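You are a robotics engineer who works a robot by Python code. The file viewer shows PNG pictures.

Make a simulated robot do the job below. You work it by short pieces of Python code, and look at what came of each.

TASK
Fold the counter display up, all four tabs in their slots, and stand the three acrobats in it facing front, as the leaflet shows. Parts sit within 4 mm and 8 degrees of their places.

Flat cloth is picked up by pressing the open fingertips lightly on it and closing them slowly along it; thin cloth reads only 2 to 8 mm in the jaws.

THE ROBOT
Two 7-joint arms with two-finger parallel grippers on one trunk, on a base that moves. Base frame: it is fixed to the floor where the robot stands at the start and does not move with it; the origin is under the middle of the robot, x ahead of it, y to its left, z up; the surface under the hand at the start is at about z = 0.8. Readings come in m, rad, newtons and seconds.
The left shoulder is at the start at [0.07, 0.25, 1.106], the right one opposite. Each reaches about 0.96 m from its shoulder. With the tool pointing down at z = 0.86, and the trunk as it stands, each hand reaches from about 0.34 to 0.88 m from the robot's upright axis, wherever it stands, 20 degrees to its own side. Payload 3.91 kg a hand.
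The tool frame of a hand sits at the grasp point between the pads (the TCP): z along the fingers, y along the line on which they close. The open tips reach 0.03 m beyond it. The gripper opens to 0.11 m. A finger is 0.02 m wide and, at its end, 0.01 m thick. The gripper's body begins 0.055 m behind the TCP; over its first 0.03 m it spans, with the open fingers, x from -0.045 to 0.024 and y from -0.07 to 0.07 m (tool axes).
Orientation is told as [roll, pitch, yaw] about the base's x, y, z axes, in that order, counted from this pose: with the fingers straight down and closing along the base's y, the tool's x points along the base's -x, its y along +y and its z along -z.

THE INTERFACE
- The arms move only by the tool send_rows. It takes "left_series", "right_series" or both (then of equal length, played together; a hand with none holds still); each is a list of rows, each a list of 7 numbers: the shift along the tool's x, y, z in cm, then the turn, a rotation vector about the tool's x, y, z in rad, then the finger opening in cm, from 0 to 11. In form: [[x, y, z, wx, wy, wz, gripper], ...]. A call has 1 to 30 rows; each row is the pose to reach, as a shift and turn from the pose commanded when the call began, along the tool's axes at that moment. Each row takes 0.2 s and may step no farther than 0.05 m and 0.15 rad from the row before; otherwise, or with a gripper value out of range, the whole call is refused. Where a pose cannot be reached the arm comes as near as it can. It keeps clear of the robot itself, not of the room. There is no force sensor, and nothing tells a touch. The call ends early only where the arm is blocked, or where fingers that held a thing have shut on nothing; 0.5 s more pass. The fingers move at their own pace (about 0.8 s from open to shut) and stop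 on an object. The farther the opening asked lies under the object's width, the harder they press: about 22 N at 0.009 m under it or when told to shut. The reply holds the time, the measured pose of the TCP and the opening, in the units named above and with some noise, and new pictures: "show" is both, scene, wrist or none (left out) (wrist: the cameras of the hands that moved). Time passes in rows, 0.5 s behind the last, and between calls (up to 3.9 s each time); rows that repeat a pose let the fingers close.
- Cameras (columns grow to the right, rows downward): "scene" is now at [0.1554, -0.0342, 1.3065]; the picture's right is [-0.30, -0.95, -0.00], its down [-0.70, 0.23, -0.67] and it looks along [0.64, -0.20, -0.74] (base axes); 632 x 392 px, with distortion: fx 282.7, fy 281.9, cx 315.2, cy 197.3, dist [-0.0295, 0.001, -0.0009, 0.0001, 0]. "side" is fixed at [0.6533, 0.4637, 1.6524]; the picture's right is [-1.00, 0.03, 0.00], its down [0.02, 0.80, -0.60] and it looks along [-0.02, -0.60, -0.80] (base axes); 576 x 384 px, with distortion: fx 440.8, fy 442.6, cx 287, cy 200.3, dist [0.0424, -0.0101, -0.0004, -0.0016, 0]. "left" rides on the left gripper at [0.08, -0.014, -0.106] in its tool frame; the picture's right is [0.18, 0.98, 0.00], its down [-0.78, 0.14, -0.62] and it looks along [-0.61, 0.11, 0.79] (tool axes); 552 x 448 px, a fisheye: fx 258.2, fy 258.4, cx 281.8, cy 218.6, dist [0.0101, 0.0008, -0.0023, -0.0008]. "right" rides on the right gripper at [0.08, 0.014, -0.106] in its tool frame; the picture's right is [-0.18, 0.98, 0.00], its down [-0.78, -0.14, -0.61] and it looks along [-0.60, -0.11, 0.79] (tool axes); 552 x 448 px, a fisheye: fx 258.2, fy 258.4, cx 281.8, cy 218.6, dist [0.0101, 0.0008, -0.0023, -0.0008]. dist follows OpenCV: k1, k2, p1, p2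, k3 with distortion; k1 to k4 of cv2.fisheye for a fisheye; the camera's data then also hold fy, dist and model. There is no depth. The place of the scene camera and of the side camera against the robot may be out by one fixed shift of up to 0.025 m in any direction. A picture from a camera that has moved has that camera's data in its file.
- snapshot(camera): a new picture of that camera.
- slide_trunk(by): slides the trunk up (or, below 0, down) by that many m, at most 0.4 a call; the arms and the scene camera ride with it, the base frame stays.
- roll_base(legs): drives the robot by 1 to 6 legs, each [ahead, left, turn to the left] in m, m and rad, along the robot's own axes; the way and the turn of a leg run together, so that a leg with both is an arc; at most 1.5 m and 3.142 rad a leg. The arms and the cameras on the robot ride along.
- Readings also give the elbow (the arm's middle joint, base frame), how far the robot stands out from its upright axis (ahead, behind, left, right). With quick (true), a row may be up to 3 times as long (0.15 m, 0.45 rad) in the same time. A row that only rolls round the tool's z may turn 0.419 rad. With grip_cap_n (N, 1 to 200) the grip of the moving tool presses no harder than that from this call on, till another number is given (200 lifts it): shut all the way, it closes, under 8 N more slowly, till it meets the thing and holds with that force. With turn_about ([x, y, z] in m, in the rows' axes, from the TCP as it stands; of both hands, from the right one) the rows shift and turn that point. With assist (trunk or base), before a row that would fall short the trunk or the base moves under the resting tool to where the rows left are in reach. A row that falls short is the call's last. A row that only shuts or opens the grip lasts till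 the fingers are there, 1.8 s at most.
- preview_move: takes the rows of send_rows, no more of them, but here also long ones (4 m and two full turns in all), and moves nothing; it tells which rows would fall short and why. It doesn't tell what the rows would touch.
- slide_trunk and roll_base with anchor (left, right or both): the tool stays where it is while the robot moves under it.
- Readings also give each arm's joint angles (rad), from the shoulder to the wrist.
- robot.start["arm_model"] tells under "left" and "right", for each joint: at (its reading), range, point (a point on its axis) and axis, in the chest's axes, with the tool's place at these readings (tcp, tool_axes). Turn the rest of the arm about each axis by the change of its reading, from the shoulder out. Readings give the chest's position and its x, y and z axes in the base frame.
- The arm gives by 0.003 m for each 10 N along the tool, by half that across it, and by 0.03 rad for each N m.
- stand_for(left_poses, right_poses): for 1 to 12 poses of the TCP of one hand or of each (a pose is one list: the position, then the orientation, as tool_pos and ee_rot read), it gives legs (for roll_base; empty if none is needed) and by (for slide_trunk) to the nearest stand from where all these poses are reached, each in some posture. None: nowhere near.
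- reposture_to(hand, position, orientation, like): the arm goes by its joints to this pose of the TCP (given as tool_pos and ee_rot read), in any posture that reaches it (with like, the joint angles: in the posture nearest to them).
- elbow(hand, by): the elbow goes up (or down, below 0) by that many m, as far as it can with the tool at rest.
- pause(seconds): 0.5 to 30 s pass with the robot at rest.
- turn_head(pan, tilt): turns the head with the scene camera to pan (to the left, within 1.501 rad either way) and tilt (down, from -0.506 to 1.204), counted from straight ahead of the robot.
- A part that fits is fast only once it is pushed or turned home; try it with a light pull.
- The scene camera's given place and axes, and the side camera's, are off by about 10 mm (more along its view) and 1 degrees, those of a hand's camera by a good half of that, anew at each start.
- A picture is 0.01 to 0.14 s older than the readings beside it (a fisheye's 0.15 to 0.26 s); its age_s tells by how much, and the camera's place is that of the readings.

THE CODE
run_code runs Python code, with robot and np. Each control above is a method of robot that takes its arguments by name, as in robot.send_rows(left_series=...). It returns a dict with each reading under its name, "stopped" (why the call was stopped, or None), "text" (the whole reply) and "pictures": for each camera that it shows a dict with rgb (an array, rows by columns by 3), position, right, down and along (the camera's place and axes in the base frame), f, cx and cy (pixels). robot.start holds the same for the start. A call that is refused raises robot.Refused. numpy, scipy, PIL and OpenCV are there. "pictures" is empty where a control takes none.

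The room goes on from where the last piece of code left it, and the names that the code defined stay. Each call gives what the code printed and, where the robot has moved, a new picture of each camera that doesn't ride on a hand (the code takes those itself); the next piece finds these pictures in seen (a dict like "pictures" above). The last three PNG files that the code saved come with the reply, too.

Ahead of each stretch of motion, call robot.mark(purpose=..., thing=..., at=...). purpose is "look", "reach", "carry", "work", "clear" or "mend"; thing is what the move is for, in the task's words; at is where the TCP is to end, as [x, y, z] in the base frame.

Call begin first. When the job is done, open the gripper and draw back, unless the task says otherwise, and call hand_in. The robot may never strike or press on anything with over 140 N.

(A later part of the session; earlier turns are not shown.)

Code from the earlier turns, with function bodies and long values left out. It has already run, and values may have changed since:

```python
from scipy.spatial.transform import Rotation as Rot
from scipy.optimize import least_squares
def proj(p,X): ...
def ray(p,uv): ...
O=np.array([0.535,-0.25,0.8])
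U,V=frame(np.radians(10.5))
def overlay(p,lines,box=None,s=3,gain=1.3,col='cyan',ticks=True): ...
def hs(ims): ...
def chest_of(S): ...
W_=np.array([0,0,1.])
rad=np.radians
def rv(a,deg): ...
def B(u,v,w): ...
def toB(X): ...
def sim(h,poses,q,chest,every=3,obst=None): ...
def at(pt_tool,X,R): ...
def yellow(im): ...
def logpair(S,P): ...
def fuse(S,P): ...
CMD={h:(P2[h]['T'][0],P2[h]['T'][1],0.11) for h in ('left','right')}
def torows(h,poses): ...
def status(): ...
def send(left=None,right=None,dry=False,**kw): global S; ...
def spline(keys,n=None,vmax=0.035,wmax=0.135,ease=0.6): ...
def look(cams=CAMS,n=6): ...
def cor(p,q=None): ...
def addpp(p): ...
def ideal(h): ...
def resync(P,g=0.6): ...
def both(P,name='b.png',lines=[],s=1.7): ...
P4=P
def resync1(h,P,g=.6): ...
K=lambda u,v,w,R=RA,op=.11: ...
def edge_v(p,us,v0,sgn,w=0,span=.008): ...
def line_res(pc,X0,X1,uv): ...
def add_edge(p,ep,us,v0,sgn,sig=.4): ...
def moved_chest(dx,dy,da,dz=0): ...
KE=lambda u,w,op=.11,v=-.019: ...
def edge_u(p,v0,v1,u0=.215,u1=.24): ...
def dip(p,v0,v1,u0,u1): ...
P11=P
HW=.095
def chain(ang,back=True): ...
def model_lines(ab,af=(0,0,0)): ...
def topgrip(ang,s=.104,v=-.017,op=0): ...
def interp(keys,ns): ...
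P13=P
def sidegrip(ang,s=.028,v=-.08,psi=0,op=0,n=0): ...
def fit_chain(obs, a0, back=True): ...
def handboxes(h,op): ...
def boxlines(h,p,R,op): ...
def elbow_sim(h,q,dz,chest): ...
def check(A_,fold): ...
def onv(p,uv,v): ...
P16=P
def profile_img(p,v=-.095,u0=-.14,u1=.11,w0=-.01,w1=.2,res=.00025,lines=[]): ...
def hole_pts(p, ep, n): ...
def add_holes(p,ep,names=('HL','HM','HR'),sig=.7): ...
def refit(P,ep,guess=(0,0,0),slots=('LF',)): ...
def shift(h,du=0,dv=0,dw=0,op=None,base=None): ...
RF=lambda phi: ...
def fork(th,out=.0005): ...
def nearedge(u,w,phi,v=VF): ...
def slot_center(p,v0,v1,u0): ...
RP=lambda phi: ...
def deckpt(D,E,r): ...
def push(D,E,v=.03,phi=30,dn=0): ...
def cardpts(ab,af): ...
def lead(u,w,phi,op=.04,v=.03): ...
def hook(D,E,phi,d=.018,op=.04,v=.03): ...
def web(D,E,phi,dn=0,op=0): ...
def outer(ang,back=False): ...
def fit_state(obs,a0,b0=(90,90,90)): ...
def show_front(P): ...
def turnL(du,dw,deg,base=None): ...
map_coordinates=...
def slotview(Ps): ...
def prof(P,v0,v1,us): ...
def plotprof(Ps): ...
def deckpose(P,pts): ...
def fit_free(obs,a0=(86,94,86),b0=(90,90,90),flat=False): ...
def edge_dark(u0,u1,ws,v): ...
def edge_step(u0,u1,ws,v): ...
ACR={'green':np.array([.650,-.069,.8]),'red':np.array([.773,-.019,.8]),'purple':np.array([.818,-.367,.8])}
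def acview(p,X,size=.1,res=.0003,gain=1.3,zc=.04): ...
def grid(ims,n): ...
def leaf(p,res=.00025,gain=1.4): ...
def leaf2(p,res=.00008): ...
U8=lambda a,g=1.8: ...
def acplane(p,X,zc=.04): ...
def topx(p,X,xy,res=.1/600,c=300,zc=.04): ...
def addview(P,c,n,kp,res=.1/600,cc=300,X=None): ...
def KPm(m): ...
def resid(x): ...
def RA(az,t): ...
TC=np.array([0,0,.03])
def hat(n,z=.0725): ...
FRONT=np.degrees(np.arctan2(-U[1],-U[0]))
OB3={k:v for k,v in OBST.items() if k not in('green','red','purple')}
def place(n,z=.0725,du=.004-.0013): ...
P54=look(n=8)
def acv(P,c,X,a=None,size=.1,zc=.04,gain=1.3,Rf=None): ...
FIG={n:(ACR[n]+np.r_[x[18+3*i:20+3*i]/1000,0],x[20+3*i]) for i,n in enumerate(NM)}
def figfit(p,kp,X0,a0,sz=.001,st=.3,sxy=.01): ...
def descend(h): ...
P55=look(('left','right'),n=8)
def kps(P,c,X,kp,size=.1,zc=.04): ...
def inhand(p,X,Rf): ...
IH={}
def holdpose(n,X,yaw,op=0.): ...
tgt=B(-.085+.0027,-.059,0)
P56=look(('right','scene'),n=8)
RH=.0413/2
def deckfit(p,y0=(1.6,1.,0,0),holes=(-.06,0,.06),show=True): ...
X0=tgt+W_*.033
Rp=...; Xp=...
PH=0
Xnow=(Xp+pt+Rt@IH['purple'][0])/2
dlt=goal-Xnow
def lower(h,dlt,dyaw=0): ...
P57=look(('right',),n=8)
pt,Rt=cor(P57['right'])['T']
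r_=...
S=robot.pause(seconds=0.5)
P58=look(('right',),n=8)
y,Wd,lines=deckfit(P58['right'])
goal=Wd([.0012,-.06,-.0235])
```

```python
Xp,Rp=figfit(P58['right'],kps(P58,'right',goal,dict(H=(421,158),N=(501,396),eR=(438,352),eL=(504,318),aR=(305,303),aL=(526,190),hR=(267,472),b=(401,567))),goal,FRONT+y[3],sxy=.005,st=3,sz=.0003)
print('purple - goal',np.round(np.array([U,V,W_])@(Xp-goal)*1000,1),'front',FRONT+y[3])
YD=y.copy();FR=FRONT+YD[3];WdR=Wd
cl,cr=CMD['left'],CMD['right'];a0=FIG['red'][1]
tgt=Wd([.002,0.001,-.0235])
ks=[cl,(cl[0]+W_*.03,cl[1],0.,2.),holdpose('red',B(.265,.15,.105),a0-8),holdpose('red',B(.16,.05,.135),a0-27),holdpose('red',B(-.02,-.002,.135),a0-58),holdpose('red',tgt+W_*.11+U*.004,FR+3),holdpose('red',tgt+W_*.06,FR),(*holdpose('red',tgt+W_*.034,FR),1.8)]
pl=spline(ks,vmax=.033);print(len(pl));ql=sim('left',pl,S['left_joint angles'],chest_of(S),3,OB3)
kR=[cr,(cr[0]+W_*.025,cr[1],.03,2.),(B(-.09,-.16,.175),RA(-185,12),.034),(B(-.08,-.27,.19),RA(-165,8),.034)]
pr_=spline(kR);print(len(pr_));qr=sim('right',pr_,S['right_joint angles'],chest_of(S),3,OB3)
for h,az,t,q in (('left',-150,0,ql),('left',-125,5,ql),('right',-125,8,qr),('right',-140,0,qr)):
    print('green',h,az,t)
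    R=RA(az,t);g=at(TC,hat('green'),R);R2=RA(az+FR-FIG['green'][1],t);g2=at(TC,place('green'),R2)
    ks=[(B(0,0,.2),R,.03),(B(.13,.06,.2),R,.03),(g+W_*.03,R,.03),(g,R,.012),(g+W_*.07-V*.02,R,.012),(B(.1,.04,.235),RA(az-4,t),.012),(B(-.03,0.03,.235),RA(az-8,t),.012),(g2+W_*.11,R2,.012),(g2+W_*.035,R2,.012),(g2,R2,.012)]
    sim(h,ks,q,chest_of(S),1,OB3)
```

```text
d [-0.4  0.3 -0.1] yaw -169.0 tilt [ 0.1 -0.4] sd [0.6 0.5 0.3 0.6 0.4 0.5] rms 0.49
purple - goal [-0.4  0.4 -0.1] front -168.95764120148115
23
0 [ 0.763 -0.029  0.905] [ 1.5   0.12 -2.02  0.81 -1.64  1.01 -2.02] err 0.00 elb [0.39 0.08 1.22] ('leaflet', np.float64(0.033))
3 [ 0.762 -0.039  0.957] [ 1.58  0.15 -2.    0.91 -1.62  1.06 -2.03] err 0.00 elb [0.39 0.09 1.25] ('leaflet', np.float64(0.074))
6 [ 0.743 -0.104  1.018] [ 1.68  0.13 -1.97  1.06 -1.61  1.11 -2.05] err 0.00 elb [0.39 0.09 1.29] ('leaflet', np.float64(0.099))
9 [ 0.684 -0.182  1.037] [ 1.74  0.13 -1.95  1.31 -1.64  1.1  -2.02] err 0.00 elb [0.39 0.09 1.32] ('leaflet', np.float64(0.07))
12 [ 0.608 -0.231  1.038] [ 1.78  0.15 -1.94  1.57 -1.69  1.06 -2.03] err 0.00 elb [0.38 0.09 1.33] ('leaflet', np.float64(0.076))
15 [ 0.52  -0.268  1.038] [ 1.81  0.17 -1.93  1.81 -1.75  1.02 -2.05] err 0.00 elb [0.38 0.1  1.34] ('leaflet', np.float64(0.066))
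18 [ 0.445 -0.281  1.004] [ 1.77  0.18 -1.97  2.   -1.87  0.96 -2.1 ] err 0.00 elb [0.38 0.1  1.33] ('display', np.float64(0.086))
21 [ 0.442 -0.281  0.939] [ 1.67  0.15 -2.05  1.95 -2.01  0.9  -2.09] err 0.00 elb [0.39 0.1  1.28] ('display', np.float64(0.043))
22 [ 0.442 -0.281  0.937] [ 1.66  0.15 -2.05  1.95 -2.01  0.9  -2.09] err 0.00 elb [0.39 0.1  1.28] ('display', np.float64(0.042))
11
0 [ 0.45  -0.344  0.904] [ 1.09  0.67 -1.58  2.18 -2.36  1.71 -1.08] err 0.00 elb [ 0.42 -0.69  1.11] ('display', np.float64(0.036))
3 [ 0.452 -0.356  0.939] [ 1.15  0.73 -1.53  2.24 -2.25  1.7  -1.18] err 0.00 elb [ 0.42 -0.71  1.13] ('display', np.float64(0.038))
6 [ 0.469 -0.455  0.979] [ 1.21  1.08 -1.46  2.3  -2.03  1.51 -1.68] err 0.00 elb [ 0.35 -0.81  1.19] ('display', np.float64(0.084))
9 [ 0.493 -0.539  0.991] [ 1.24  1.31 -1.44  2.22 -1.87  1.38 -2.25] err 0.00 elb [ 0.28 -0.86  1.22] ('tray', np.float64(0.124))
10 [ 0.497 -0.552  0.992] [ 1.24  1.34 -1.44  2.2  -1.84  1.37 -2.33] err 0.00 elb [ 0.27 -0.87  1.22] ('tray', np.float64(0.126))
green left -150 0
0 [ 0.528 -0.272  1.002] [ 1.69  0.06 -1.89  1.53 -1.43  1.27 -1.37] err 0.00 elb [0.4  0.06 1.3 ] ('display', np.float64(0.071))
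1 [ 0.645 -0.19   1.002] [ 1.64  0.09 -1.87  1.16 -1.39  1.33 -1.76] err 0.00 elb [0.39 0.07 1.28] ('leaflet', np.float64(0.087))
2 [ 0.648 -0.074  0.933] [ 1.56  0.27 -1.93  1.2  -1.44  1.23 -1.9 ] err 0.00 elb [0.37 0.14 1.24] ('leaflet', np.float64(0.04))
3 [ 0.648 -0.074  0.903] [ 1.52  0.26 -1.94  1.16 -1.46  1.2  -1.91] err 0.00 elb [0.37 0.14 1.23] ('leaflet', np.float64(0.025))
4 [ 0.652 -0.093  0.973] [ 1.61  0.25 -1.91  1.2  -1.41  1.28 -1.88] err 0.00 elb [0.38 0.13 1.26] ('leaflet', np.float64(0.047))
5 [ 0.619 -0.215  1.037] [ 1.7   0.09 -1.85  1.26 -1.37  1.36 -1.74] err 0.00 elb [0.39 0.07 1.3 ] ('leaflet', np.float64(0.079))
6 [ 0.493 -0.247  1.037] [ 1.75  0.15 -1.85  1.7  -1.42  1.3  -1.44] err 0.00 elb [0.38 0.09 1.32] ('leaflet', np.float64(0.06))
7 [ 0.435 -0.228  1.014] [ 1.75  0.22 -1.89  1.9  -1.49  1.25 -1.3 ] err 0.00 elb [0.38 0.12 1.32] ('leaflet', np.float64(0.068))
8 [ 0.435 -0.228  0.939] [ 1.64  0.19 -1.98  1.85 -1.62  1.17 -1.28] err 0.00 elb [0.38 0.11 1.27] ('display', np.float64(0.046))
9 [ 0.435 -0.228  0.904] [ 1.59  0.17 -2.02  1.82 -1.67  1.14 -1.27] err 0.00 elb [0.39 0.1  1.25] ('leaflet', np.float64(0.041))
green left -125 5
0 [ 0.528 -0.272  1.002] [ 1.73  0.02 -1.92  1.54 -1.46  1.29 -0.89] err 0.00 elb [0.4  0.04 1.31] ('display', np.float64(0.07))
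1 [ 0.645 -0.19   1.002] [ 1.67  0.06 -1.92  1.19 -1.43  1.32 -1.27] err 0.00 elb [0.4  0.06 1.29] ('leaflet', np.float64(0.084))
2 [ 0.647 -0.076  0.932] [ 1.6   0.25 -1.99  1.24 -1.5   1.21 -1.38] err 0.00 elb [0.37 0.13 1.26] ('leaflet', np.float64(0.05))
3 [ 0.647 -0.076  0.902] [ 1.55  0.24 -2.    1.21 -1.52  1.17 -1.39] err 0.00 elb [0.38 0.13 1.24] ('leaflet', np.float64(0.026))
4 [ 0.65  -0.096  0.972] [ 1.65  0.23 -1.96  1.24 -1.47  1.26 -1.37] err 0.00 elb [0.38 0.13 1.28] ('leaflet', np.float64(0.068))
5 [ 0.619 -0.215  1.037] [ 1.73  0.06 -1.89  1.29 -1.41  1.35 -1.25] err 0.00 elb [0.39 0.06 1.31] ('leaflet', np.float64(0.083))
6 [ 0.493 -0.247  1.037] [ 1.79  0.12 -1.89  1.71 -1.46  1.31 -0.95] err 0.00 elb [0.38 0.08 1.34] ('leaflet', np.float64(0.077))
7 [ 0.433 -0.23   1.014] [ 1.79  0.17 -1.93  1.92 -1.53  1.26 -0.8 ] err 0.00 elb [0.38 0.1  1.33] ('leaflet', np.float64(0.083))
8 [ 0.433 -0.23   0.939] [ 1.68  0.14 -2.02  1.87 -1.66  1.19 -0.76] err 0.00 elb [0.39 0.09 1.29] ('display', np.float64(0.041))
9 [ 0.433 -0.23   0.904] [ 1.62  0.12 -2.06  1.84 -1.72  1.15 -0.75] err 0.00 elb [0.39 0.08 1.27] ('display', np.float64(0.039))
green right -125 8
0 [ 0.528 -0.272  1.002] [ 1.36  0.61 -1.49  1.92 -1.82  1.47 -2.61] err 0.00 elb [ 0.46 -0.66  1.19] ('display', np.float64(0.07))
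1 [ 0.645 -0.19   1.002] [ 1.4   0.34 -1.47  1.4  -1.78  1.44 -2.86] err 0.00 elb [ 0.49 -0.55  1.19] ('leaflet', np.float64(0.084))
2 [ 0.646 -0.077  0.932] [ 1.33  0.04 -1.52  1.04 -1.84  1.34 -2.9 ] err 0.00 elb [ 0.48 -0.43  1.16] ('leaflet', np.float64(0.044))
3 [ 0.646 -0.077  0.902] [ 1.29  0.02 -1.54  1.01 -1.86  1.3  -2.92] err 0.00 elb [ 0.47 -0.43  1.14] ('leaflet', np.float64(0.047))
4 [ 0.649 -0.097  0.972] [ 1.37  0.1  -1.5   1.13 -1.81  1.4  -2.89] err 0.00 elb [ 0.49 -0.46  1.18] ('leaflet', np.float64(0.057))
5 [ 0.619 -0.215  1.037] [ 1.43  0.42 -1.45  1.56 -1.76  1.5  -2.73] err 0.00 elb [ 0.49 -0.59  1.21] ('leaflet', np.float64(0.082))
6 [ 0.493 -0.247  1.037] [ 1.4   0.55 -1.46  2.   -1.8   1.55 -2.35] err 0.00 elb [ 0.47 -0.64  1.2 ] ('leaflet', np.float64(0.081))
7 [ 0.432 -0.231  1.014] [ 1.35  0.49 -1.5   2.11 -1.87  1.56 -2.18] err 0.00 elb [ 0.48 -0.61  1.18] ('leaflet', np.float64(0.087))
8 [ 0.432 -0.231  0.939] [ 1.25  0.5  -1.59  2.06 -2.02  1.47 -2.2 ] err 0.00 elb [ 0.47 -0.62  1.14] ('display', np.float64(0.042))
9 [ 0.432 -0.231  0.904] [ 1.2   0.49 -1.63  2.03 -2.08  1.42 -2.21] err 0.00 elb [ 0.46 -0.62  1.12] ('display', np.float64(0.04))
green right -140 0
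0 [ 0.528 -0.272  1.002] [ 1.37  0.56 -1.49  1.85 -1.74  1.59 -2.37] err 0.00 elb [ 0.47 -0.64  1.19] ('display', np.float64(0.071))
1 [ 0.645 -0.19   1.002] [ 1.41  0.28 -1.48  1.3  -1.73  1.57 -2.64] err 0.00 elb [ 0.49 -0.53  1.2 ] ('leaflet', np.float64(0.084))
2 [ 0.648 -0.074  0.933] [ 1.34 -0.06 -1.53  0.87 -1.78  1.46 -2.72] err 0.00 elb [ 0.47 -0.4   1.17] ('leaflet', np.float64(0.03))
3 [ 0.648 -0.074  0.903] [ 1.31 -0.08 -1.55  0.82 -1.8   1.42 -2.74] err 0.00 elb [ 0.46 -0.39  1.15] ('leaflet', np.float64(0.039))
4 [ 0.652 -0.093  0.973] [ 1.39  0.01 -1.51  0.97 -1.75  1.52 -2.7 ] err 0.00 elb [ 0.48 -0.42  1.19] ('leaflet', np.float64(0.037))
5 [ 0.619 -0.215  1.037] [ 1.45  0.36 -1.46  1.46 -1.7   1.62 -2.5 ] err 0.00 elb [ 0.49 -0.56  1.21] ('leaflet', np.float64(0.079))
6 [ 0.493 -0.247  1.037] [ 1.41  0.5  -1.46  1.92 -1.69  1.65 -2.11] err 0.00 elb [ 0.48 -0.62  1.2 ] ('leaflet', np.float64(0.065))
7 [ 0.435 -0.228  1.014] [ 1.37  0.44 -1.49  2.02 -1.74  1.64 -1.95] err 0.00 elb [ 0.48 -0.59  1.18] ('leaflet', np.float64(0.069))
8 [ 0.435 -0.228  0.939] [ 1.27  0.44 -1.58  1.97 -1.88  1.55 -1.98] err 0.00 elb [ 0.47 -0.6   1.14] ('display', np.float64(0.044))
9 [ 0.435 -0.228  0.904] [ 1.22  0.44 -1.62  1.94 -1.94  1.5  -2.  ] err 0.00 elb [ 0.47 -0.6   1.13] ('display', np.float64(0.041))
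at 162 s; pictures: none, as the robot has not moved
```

```python
robot.mark(purpose='carry',thing='red acrobat',at=[float(v) for v in holdpose('red',tgt,FR)[0]])
send(left=pl,right=pr_)
S=robot.pause(seconds=0.5)
P59=look(('left','right'),n=8)
y,Wd,lines=deckfit(P59['left'],YD[:4])
X0=tgt+W_*.034
hs([overlay(cor(P59['left']),lines,None,1.8),acv(P59,'left',X0,FR)]).save('a.png')
hs([overlay(cor(P['left']),[],(250,90,330,200),7) for P in (P55,P59)]+[overlay(cor(P59['right']),[],None,1.5)]).save('b.png')
pt,Rt=cor(P59['left'])['T'];goal=Wd([.0012,0,-.0235]);print('fig - goal',np.round(np.array([U,V,W_])@(pt+Rt@IH['red'][0]-goal)*1000,1),np.degrees(Rot.from_matrix(Rt@IH['red'][1]@rv(W_,FRONT+y[3]).T).as_rotvec()))
```

```text
t 167.5 rows 23 stopped None chest [-0.0161, -0.2791, 1.2544]
["left joints allow a turn about the tool's z of: [1.571, -6.109]", "right joints allow a turn about the tool's z of: [5.236, -0.698]"]
left B [-87.6   7.9 136.4] err mm [-1.7  1.6  1.4] deg [ 0.  -0.2  0.3] op 0.0113 q [1.686, 0.148, -2.068, 1.967, -2.019, 0.883, -2.059] elb [0.3849, 0.0959, 1.291] ('display', np.float64(0.042))
right B [ -77.4 -269.5  189.5] err mm [ 2.6  0.5 -0.5] deg [-0.3 -0.1  0.1] op 0.0335 q [1.237, 1.33, -1.422, 2.206, -1.848, 1.382, -2.328] elb [0.2726, -0.867, 1.2211] ('tray', np.float64(0.127))
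deck [ 4.92 -2.45  0.3   1.07 -0.29] n 64 rms 0.17
fig - goal [ 0.1  2.1 33.9] [ 0.043  -0.1938  0.1168]
at 168 s; pictures: scene, side, a.png, b.png
```

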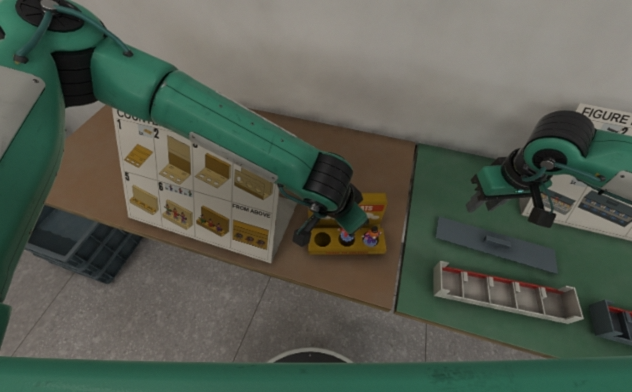

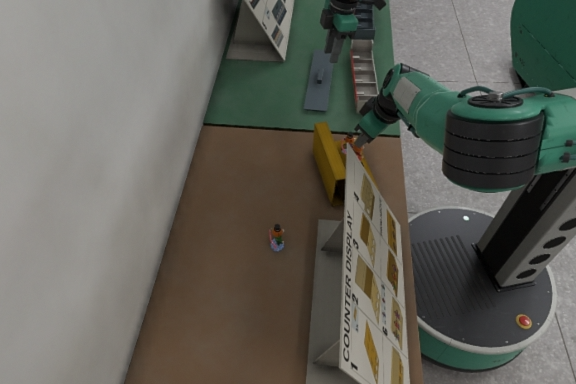

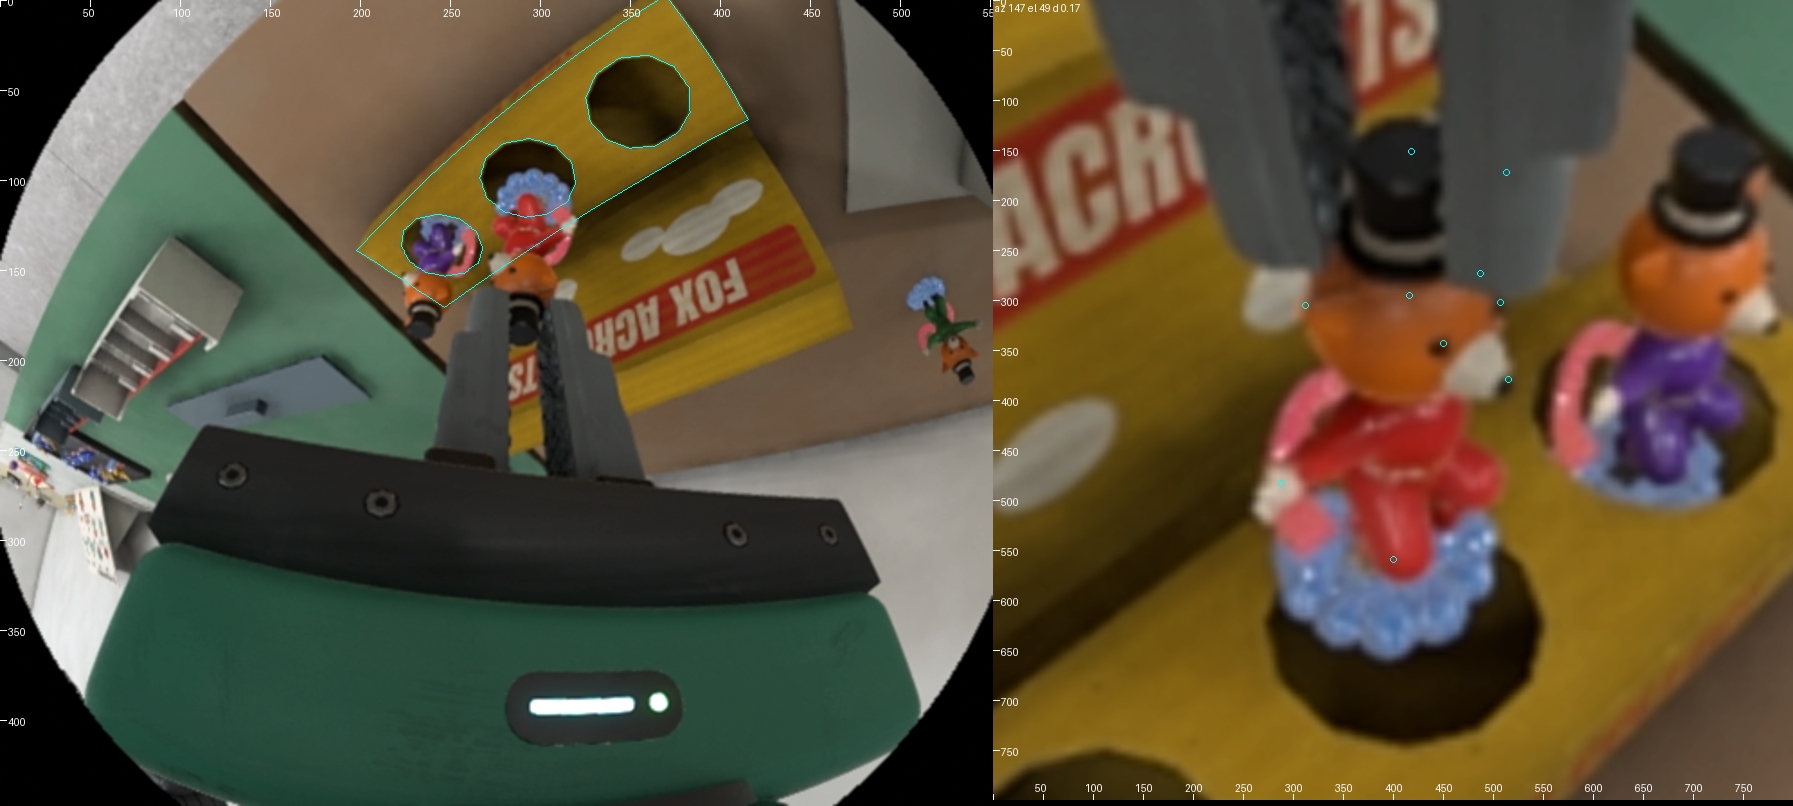

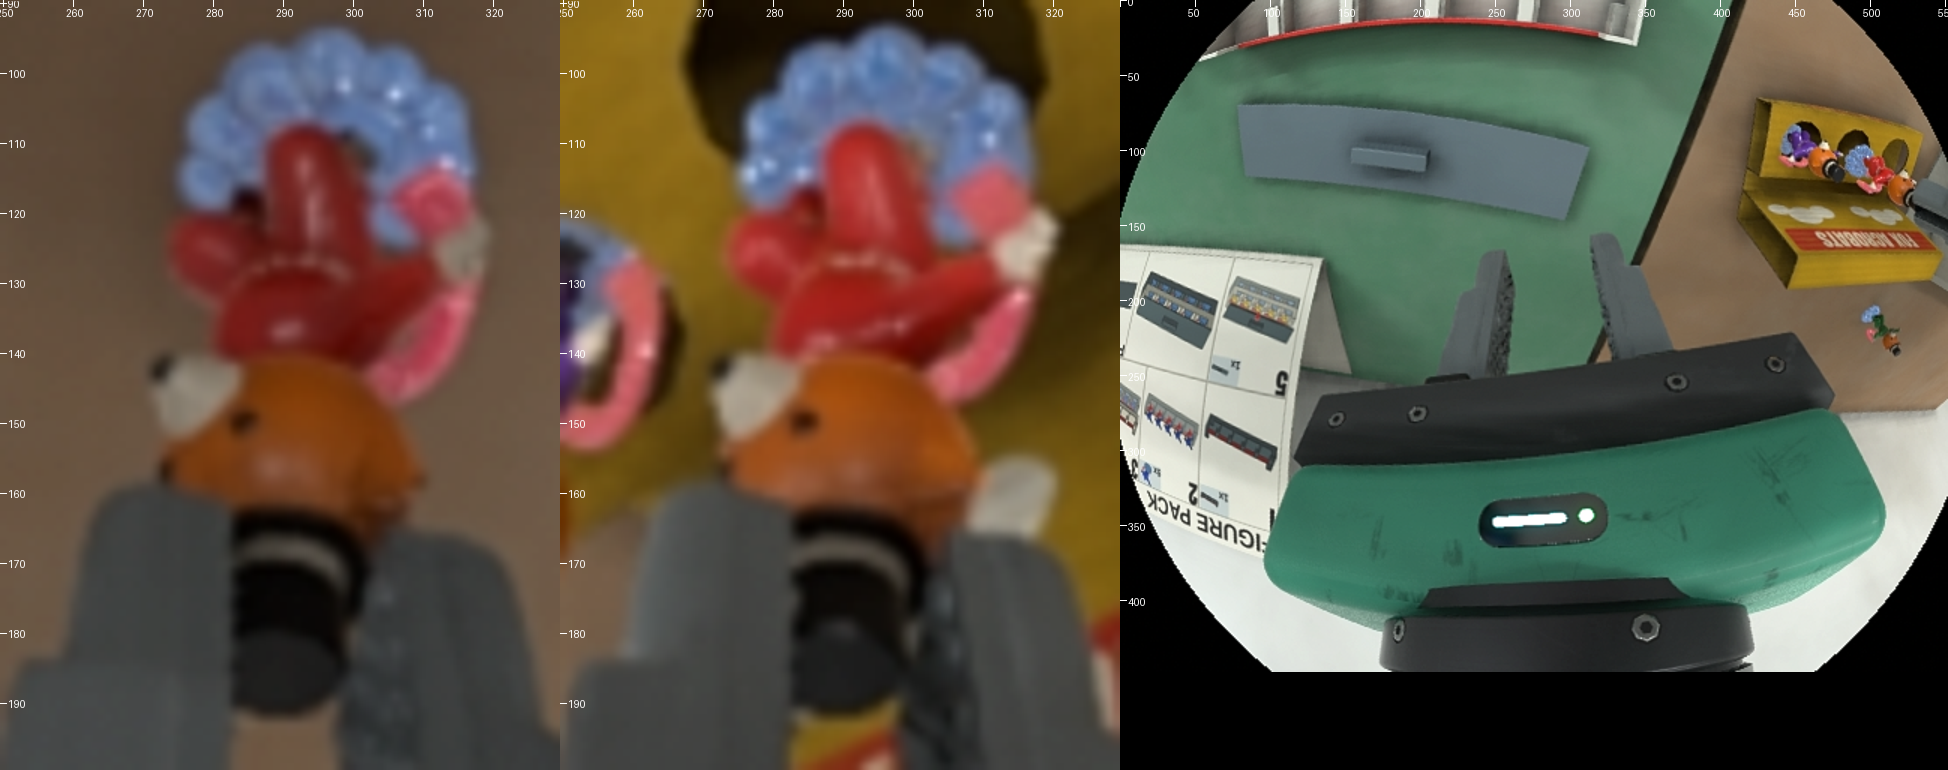

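```python
r_=lower('left',-U*.0005-V*.0016-W_*.031)
robot.mark(purpose='carry',thing='red acrobat',at=[float(v) for v in r_[-1][0]-W_*.004])
send(left=r_)
S=robot.pause(seconds=0.5)
P60=look(('left',),n=8)
y,Wd,lines=deckfit(P60['left'],YD[:4]);goal=Wd([.0012,0,-.0235])
pt,Rt=cor(P60['left'])['T'];print('fig - goal',np.round(np.array([U,V,W_])@(pt+Rt@IH['red'][0]-goal)*1000,1),np.degrees(Rot.from_matrix(Rt@IH['red'][1]@rv(W_,FRONT+y[3]).T).as_rotvec()))
hs([overlay(cor(P60['left']),lines,(180,20,430,200),4),acv(P60,'left',pt+Rt@IH['red'][0],Rf=Rt@IH['red'][1])]).save('a.png')
```

```text
t 169.7 rows 6 stopped None chest [-0.0165, -0.2791, 1.2545]
["left joints allow a turn about the tool's z of: [1.571, -6.109]"]
left B [-87.3   5.9 104.8] err mm [-0.8  1.2  0.8] deg [ 0.  -0.3 -0.1] op 0.0113 q [1.628, 0.131, -2.098, 1.925, -2.079, 0.864, -2.054] elb [0.3894, 0.0866, 1.2669] ('display', np.float64(0.039))
right B [ -77.5 -269.4  189.6] err mm [ 2.5  0.6 -0.4] deg [-0.3 -0.1  0.1] op 0.0335 q [1.237, 1.33, -1.424, 2.204, -1.848, 1.382, -2.328] elb [0.2726, -0.867, 1.2211] ('tray', np.float64(0.127))
deck [ 4.62 -2.45 -0.31  1.11 -0.28] n 59 rms 0.18
fig - goal [ 0.8 -0.1  3.5] [ 0.0613 -0.1283 -0.323 ]
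at 170 s; pictures: scene, side, a.png
```

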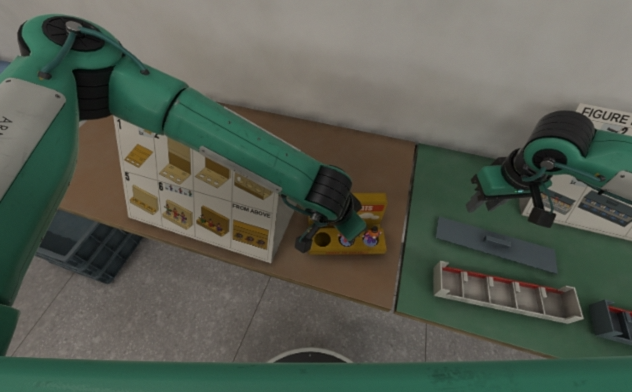

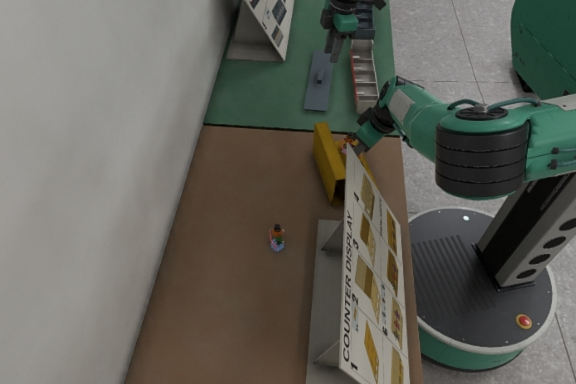

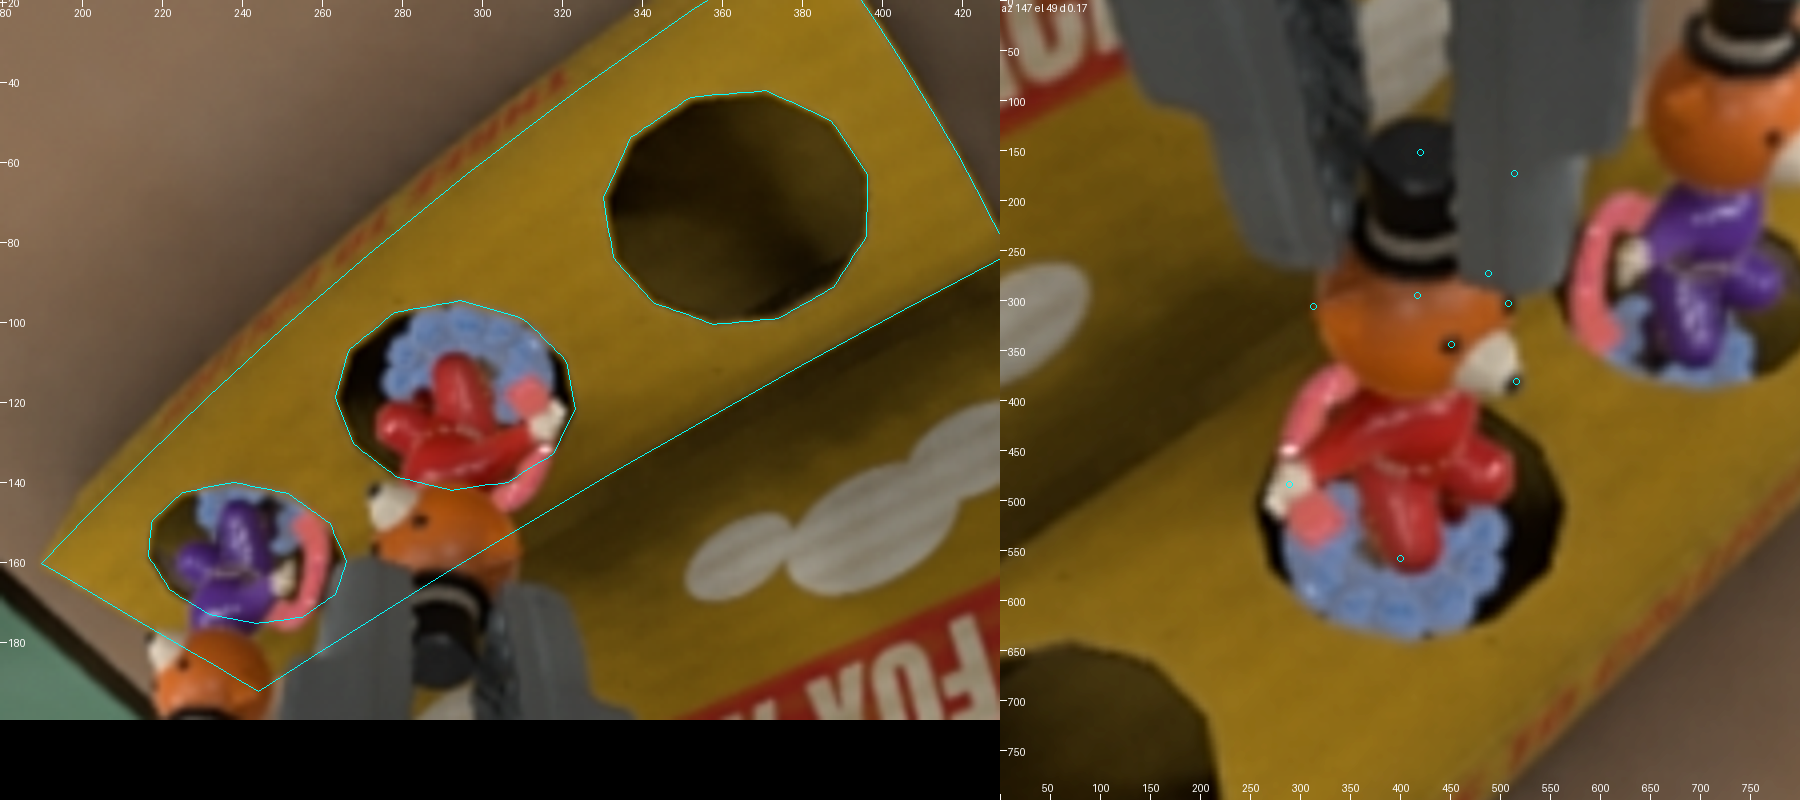

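```python
r_=[shift('left',-.0002,0,-.002),shift('left',-.0003,0,-.0036),shift('left',-.0003,0,-.0036,.022)]
robot.mark(purpose='carry',thing='red acrobat',at=[float(v) for v in r_[-1][0]])
send(left=r_)
P61=look(('left',),n=8)
y,Wd,lines=deckfit(P61['left'],YD[:4]);goal=Wd([.0012,0,-.0235]);YD=y.copy();FR=FRONT+y[3]
hs([acv(P61,'left',goal,FR),acv(P61,'left',Wd([.0012,-.06,-.0235]),FR)]).save('a.png')
acv(P59,'left',*FIG['green']).save('b.png')
```

```text
t 171.2 rows 3 stopped None chest [-0.0161, -0.2792, 1.2544]
["left joints allow a turn about the tool's z of: [1.571, -6.109]"]
left B [-86.6   5.1 101.6] err mm [0.2 0.5 1.2] deg [ 0.1 -0.2 -0.1] op 0.0223 q [1.623, 0.129, -2.101, 1.922, -2.084, 0.862, -2.053] elb [0.3893, 0.0883, 1.2666] ('display', np.float64(0.035))
right B [ -77.4 -269.4  189.6] err mm [ 2.6  0.6 -0.4] deg [-0.3 -0.1  0.1] op 0.0335 q [1.239, 1.33, -1.422, 2.206, -1.848, 1.382, -2.328] elb [0.2726, -0.867, 1.2211] ('tray', np.float64(0.128))
deck [ 4.27 -2.31 -0.2   1.04 -0.26] n 62 rms 0.14
at 171 s; pictures: scene, side, a.png, b.png
```

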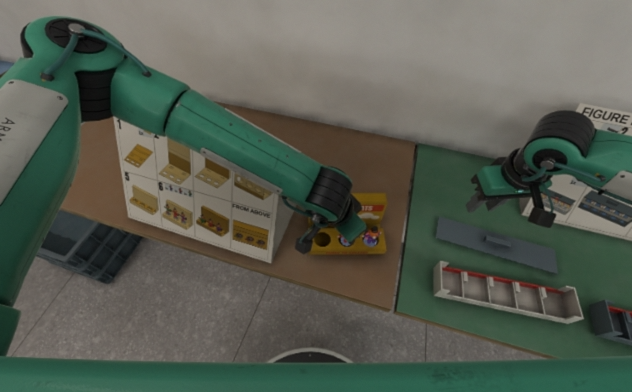

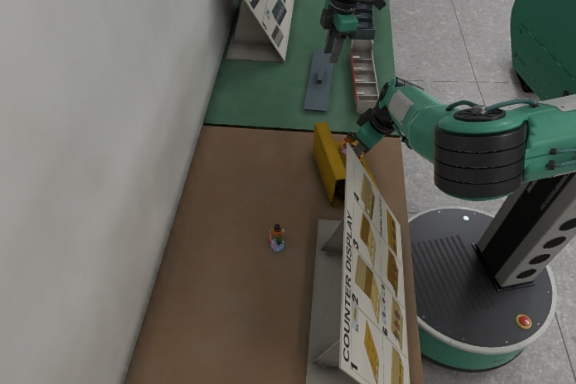

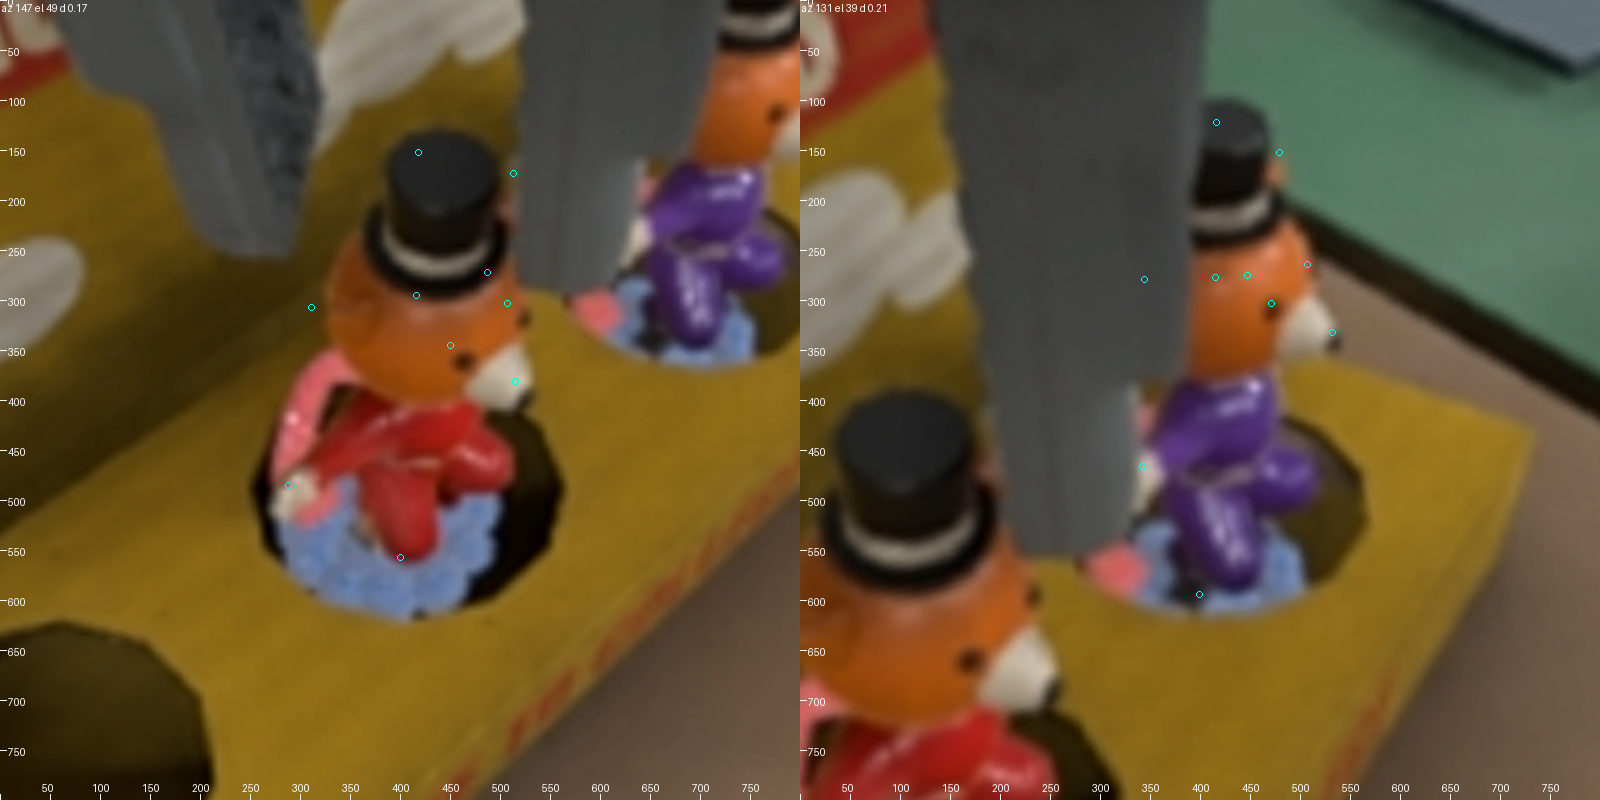

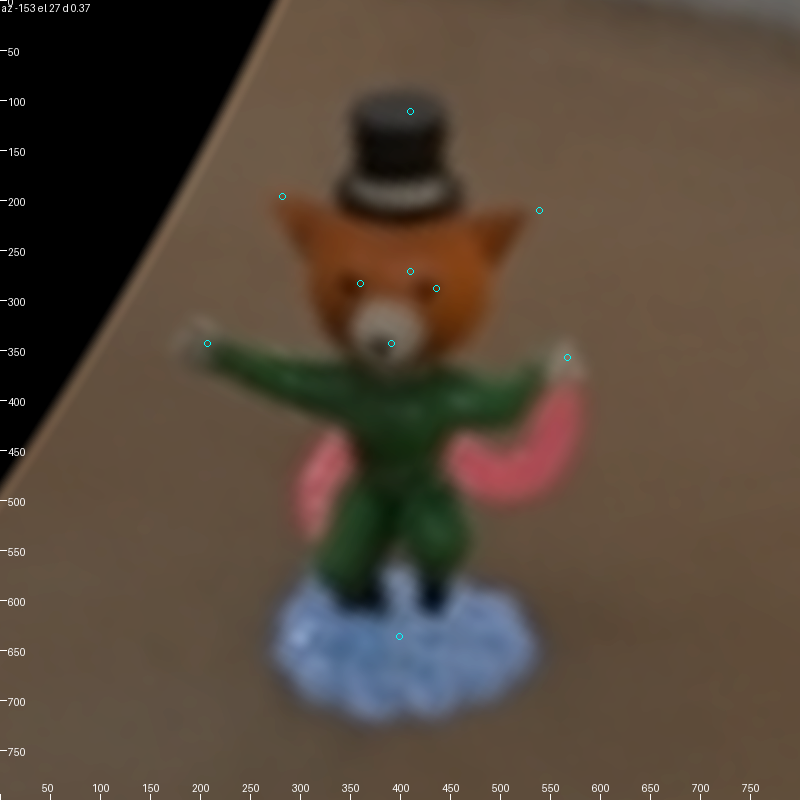

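```python
S=robot.pause(seconds=0.5)
P62=look(('left','right'),n=8)
y,Wd,lines=deckfit(P62['left'],YD[:4]);goal=Wd([.0012,0,-.0235]);YD=y.copy();FR=FRONT+y[3]
hs([acv(P62,'left',goal,FR),acv(P62,'right',goal,FR)]).save('a.png')
hs([acv(P59,'left',Wd([.0012,-.06,-.0235]),FR),acv(P62,'right',Wd([.0012,-.06,-.0235]),FR)]).save('b.png')
```

```text
deck [ 4.84 -2.35 -0.57  1.09 -0.24] n 59 rms 0.14
at 172 s; pictures: scene, side, a.png, b.png
```

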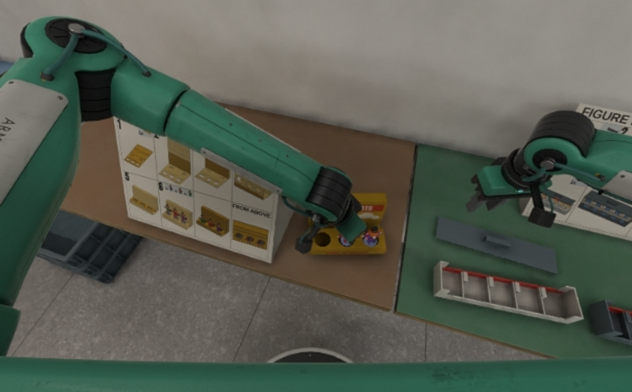

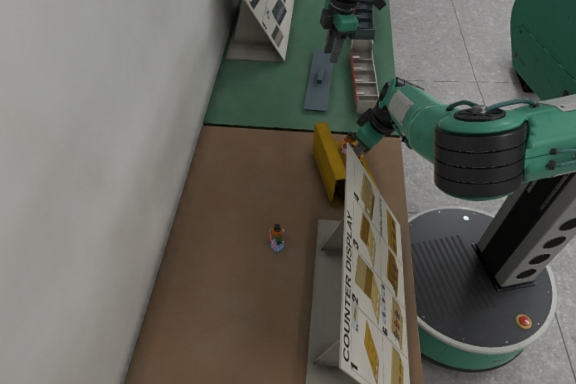

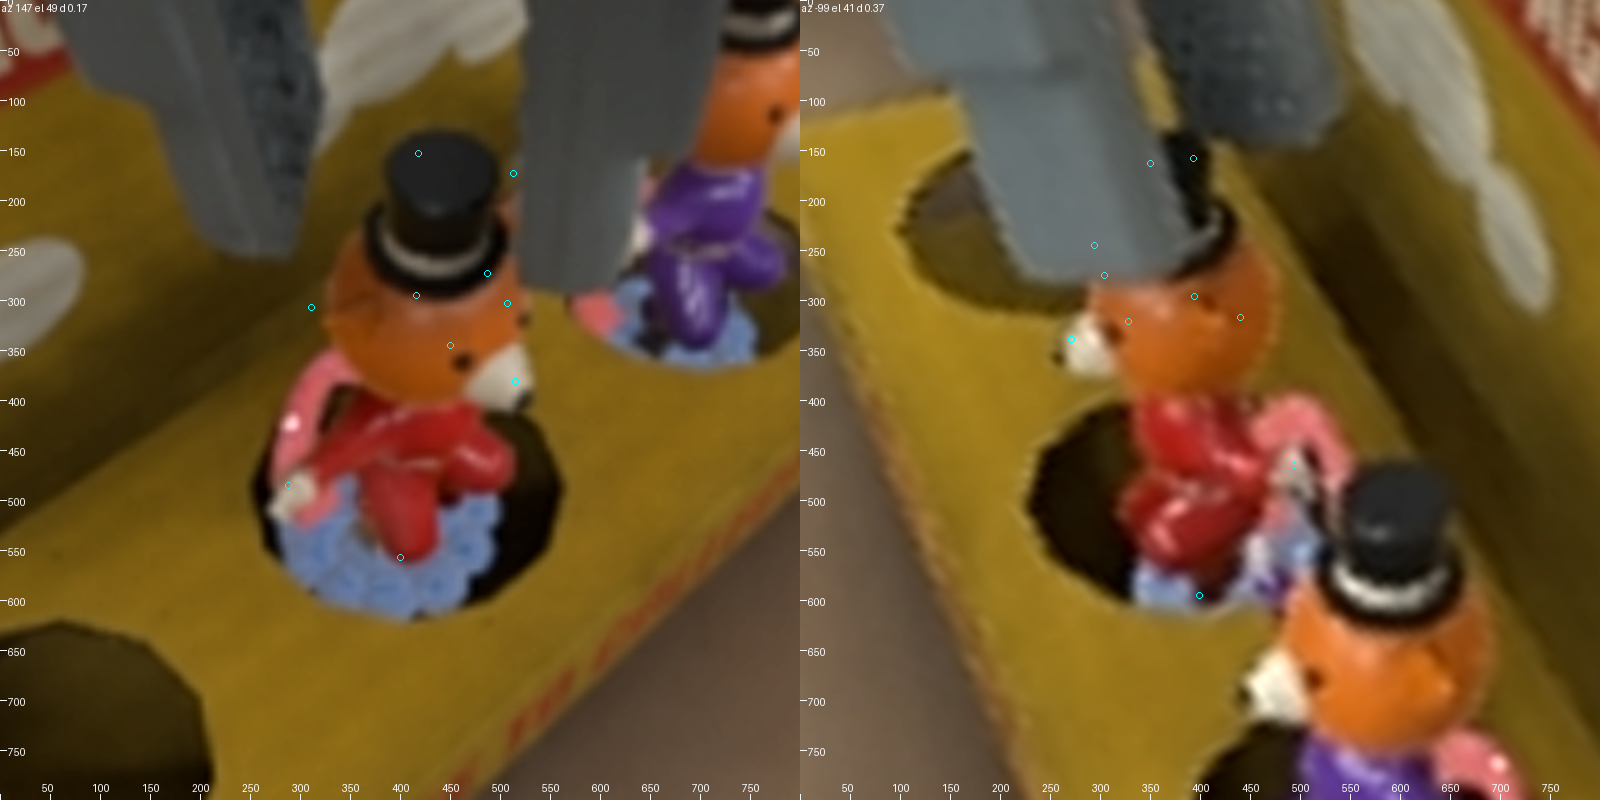

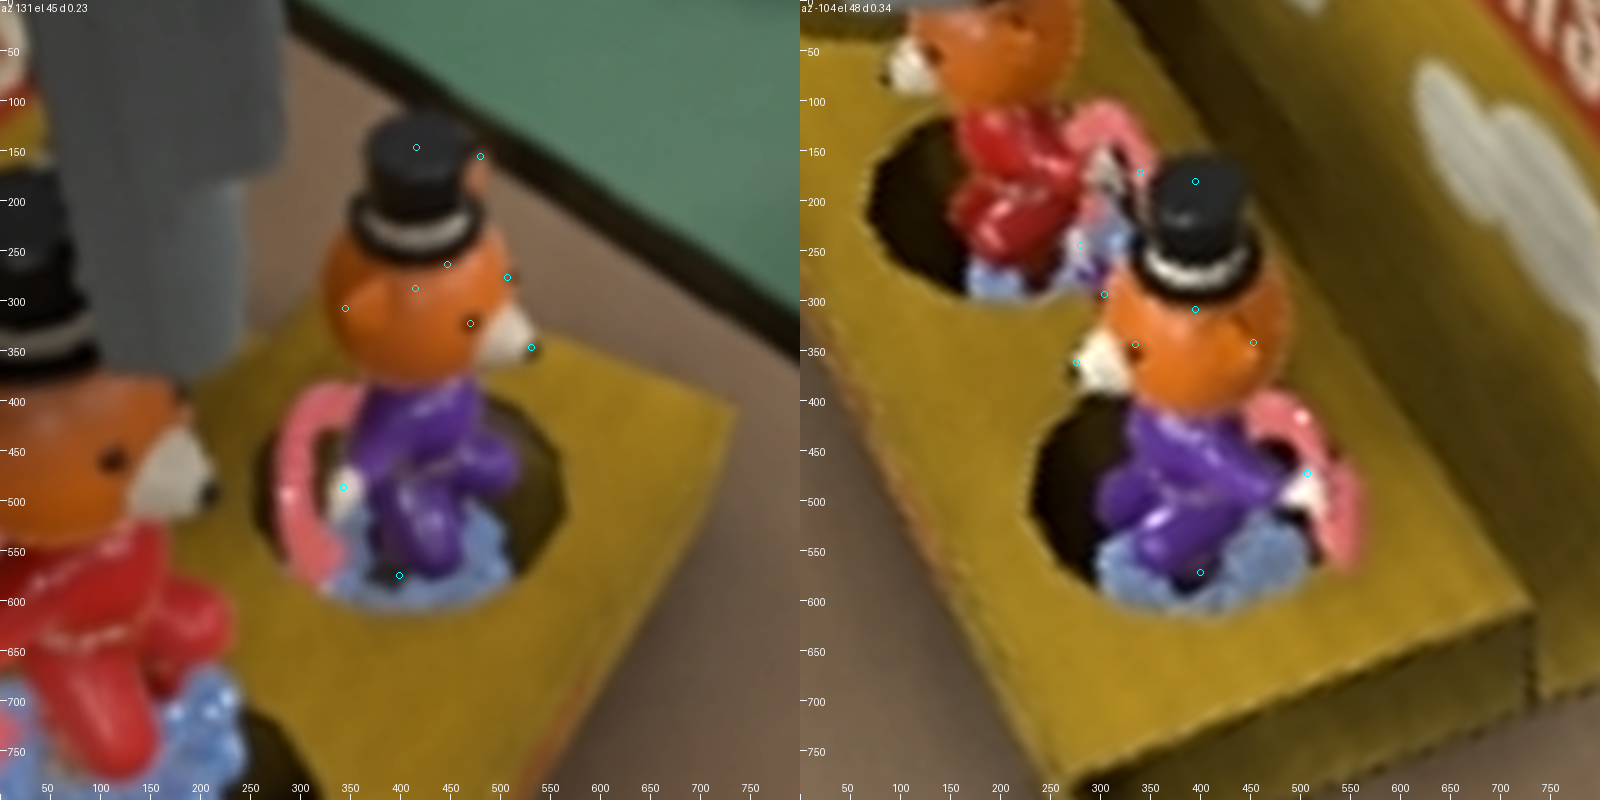

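```python
Bm=np.array([U,V,W_])
Xr,Rr_=figfit(P62['left'],kps(P62,'left',goal,dict(H=(441,171),N=(524,401),eR=(463,361),eL=(524,319),hR=(293,496),b=(389,548),c=(428,304))),goal,FR,sxy=.005,st=6,sz=.0012)
print('red - goal',np.round(Bm@(Xr-goal)*1000,1),'axis',np.round(np.degrees(Bm@Rr_[:,2])[:2],1),'hat',np.round(Bm@(Xr+Rr_@[0,0,.076]-goal)*1000,1))
gp=Wd([.0012,-.06,-.0235])
Xp,Rp=figfit(P59['left'],kps(P59,'left',gp,dict(H=(420,146),N=(532,351),eR=(472,324),hR=(344,488),b=(402,574),c=(418,290))),gp,FR,sxy=.005,st=6,sz=.0012)
print('purple - goal',np.round(Bm@(Xp-gp)*1000,1),'axis',np.round(np.degrees(Bm@Rp[:,2])[:2],1))
# ribbon centre line from several views
RV=[(P4['right'],'purple',ACR['purple'],[(290,348),(265,348),(245,370),(240,405),(245,435),(255,458)],.1/600,300),
(P11['right'],'purple',ACR['purple'],[(262,305),(240,310),(226,345),(226,385),(238,425)],.1/600,300),
(P16['right'],'green',ACR['green'],[(397,325),(398,370),(392,410),(375,390),(360,365),(335,380),(318,440),(318,460)],.1/600,300),
(P16['right'],'red',ACR['red'],[(400,320),(392,360),(372,392),(232,365),(212,400),(210,440)],.1/600,300),
(P13['right'],'green',ACR['green'],[(443,345),(442,380),(425,400),(402,380),(375,320)],.1/600,300),
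(P59['left'],'green',FIG['green'][0]+np.array([np.sin(rad(-153)),-np.cos(rad(-153)),0])*-.0,[(572,405),(562,450),(535,478),(500,480),(470,455),(345,452),(322,490),(320,520)],.1/800,400),
(P54['left'],'red',FIG['red'][0],[(330,375),(303,400),(291,440),(292,475),(318,518)],.1/800,400)]
from scipy.interpolate import CubicSpline
c0_=np.array([[-8,21,44],[-12,17,28],[-13,8,28],[-12,0,33],[-11,-9,28],[-8,-12,18],[-5,-11,10.]])
def rib(c): return CubicSpline(np.arange(len(c)),c)(np.linspace(0,len(c)-1,400))/1000
ob=[(cor(p),n,np.array([topx(p,X,xy,r,cc) for xy in l])) for p,n,X,l,r,cc in RV]
def res(c):
    Cv=rib(c.reshape(-1,3));r=[(c-c0_.ravel())/12]
    for p,n,uv in ob:
        q=proj(p,FIG[n][0]+Cv@rv(W_,FIG[n][1]).T);r.append(np.linalg.norm(q[None]-uv[:,None],axis=2).min(1)/.6)
    return np.concatenate(r)
o=least_squares(res,c0_.ravel(),diff_step=1e-3);RIB=rib(o.x.reshape(-1,3));print(np.sqrt(np.mean(o.fun**2)))
for q in RIB[::16]: print(np.round(q*1000,1),round(np.hypot(*q[:2])*1000,1))
for nm,X,R,v in (('red',Xr,Rr_,0),('purple',Xp,Rp,-.06)):
    Lc=(X+RIB@R.T-Wd([0,v,0]))@Bm.T;dr=np.maximum(RH-np.hypot(Lc[:,0],Lc[:,1]),0);dz=np.maximum(np.abs(Lc[:,2]+.0008)-.0008,0);dd=np.hypot(dr,dz)*1000
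    print(nm,'loop',dd[:180].min().round(1),'arc',dd[200:].min().round(1))
```

```text
d [2.  0.7 0.9] yaw -169.4 tilt [ 0.6 -4.5] sd [0.6 0.5 0.7 0.6 0.5 0.5] rms 0.56
red - goal [2.1 0.3 0.9] axis [-4.5  0.2] hat [-3.9  0.6 76.7]
d [-0.1 -0.2  0.1] yaw -169.7 tilt [-0.1 -0.2] sd [0.8 0.9 0.9 0.9 0.6 0.6] rms 0.3
purple - goal [-0.1 -0.1  0.1] axis [-0.2  0.1]
1.1480470067018438
[-4.2 21.5 55.8] 21.9
[-8.8 21.3 42.2] 23.1
[-11.4  20.5  32.9] 23.5
[-12.6  19.3  27.1] 23.0
[-12.6  17.7  24.1] 21.7
[-12.   15.9  23.2] 19.9
[-11.2  14.   23.6] 17.9
[-10.6  12.   24.7] 16.0
[-10.7  10.2  25.6] 14.7
[-11.8   8.5  25.8] 14.6
[-13.9   7.1  25.2] 15.6
[-16.2   5.8  24.4] 17.2
[-18.2   4.7  23.9] 18.8
[-19.4   3.6  24.1] 19.7
[-19.6   2.5  25.1] 19.7
[-18.9   1.3  26.4] 19.0
[-17.6  -0.3  27.5] 17.6
[-16.   -2.3  28. ] 16.1
[-14.   -4.7  27.7] 14.8
[-12.   -7.2  26.6] 14.0
[-10.1  -9.4  24.8] 13.8
[ -8.5 -10.9  22.3] 13.8
[ -7.4 -11.2  19.3] 13.4
[ -6.9 -10.1  15.7] 12.3
[-7.2 -7.2 11.7] 10.2
red loop 1.6 arc 2.8
purple loop 0.0 arc 0.7
at 172 s; pictures: none, as the robot has not moved
```

```python
pt,Rt=cor(P62['left'])['T'];c=CMD['left'];off=c[0]-pt;t,Rih=IH['red'];dR=c[1]@Rt.T
Rg=Rr_@Rih.T;g=(Xr-Rg@t+off-W_*.0005,dR@Rg,.022)
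h_=holdpose('red',goal-U*.0012+W_*.0012,FR);h_=(h_[0]+off-W_*.0005,dR@h_[1],0.)
r_=spline([c,g],n=2)+[(g[0],g[1],0.)]+spline([(g[0],g[1],0.),h_],n=3)
robot.mark(purpose='mend',thing='red acrobat',at=[float(v) for v in h_[0]])
send(left=r_)
S=robot.pause(seconds=0.5)
P63=look(('left','right'),n=8)
y,Wd,lines=deckfit(P63['left'],YD[:4]);goal=Wd([.0012,0,-.0235]);YD=y.copy();FR=FRONT+y[3]
hs([acv(P63,'left',goal,FR),acv(P63,'right',goal,FR)]).save('a.png')
```

```text
t 174.2 rows 6 stopped None chest [-0.0164, -0.279, 1.2544]
["left joints allow a turn about the tool's z of: [1.571, -6.109]"]
left B [-89.3   7.4 101.5] err mm [-1.1  1.8  0.6] deg [-0.  -0.2  0.4] op 0.011 q [1.62, 0.134, -2.1, 1.932, -2.096, 0.867, -2.03] elb [0.3864, 0.0888, 1.2628] ('display', np.float64(0.042))
right B [ -77.4 -269.3  189.6] err mm [ 2.6  0.7 -0.4] deg [-0.3 -0.1  0.1] op 0.0335 q [1.237, 1.33, -1.424, 2.204, -1.848, 1.382, -2.328] elb [0.2726, -0.867, 1.2211] ('tray', np.float64(0.127))
deck [ 4.74 -2.43 -1.    1.03 -0.25] n 63 rms 0.19
at 175 s; pictures: scene, side, a.png
```

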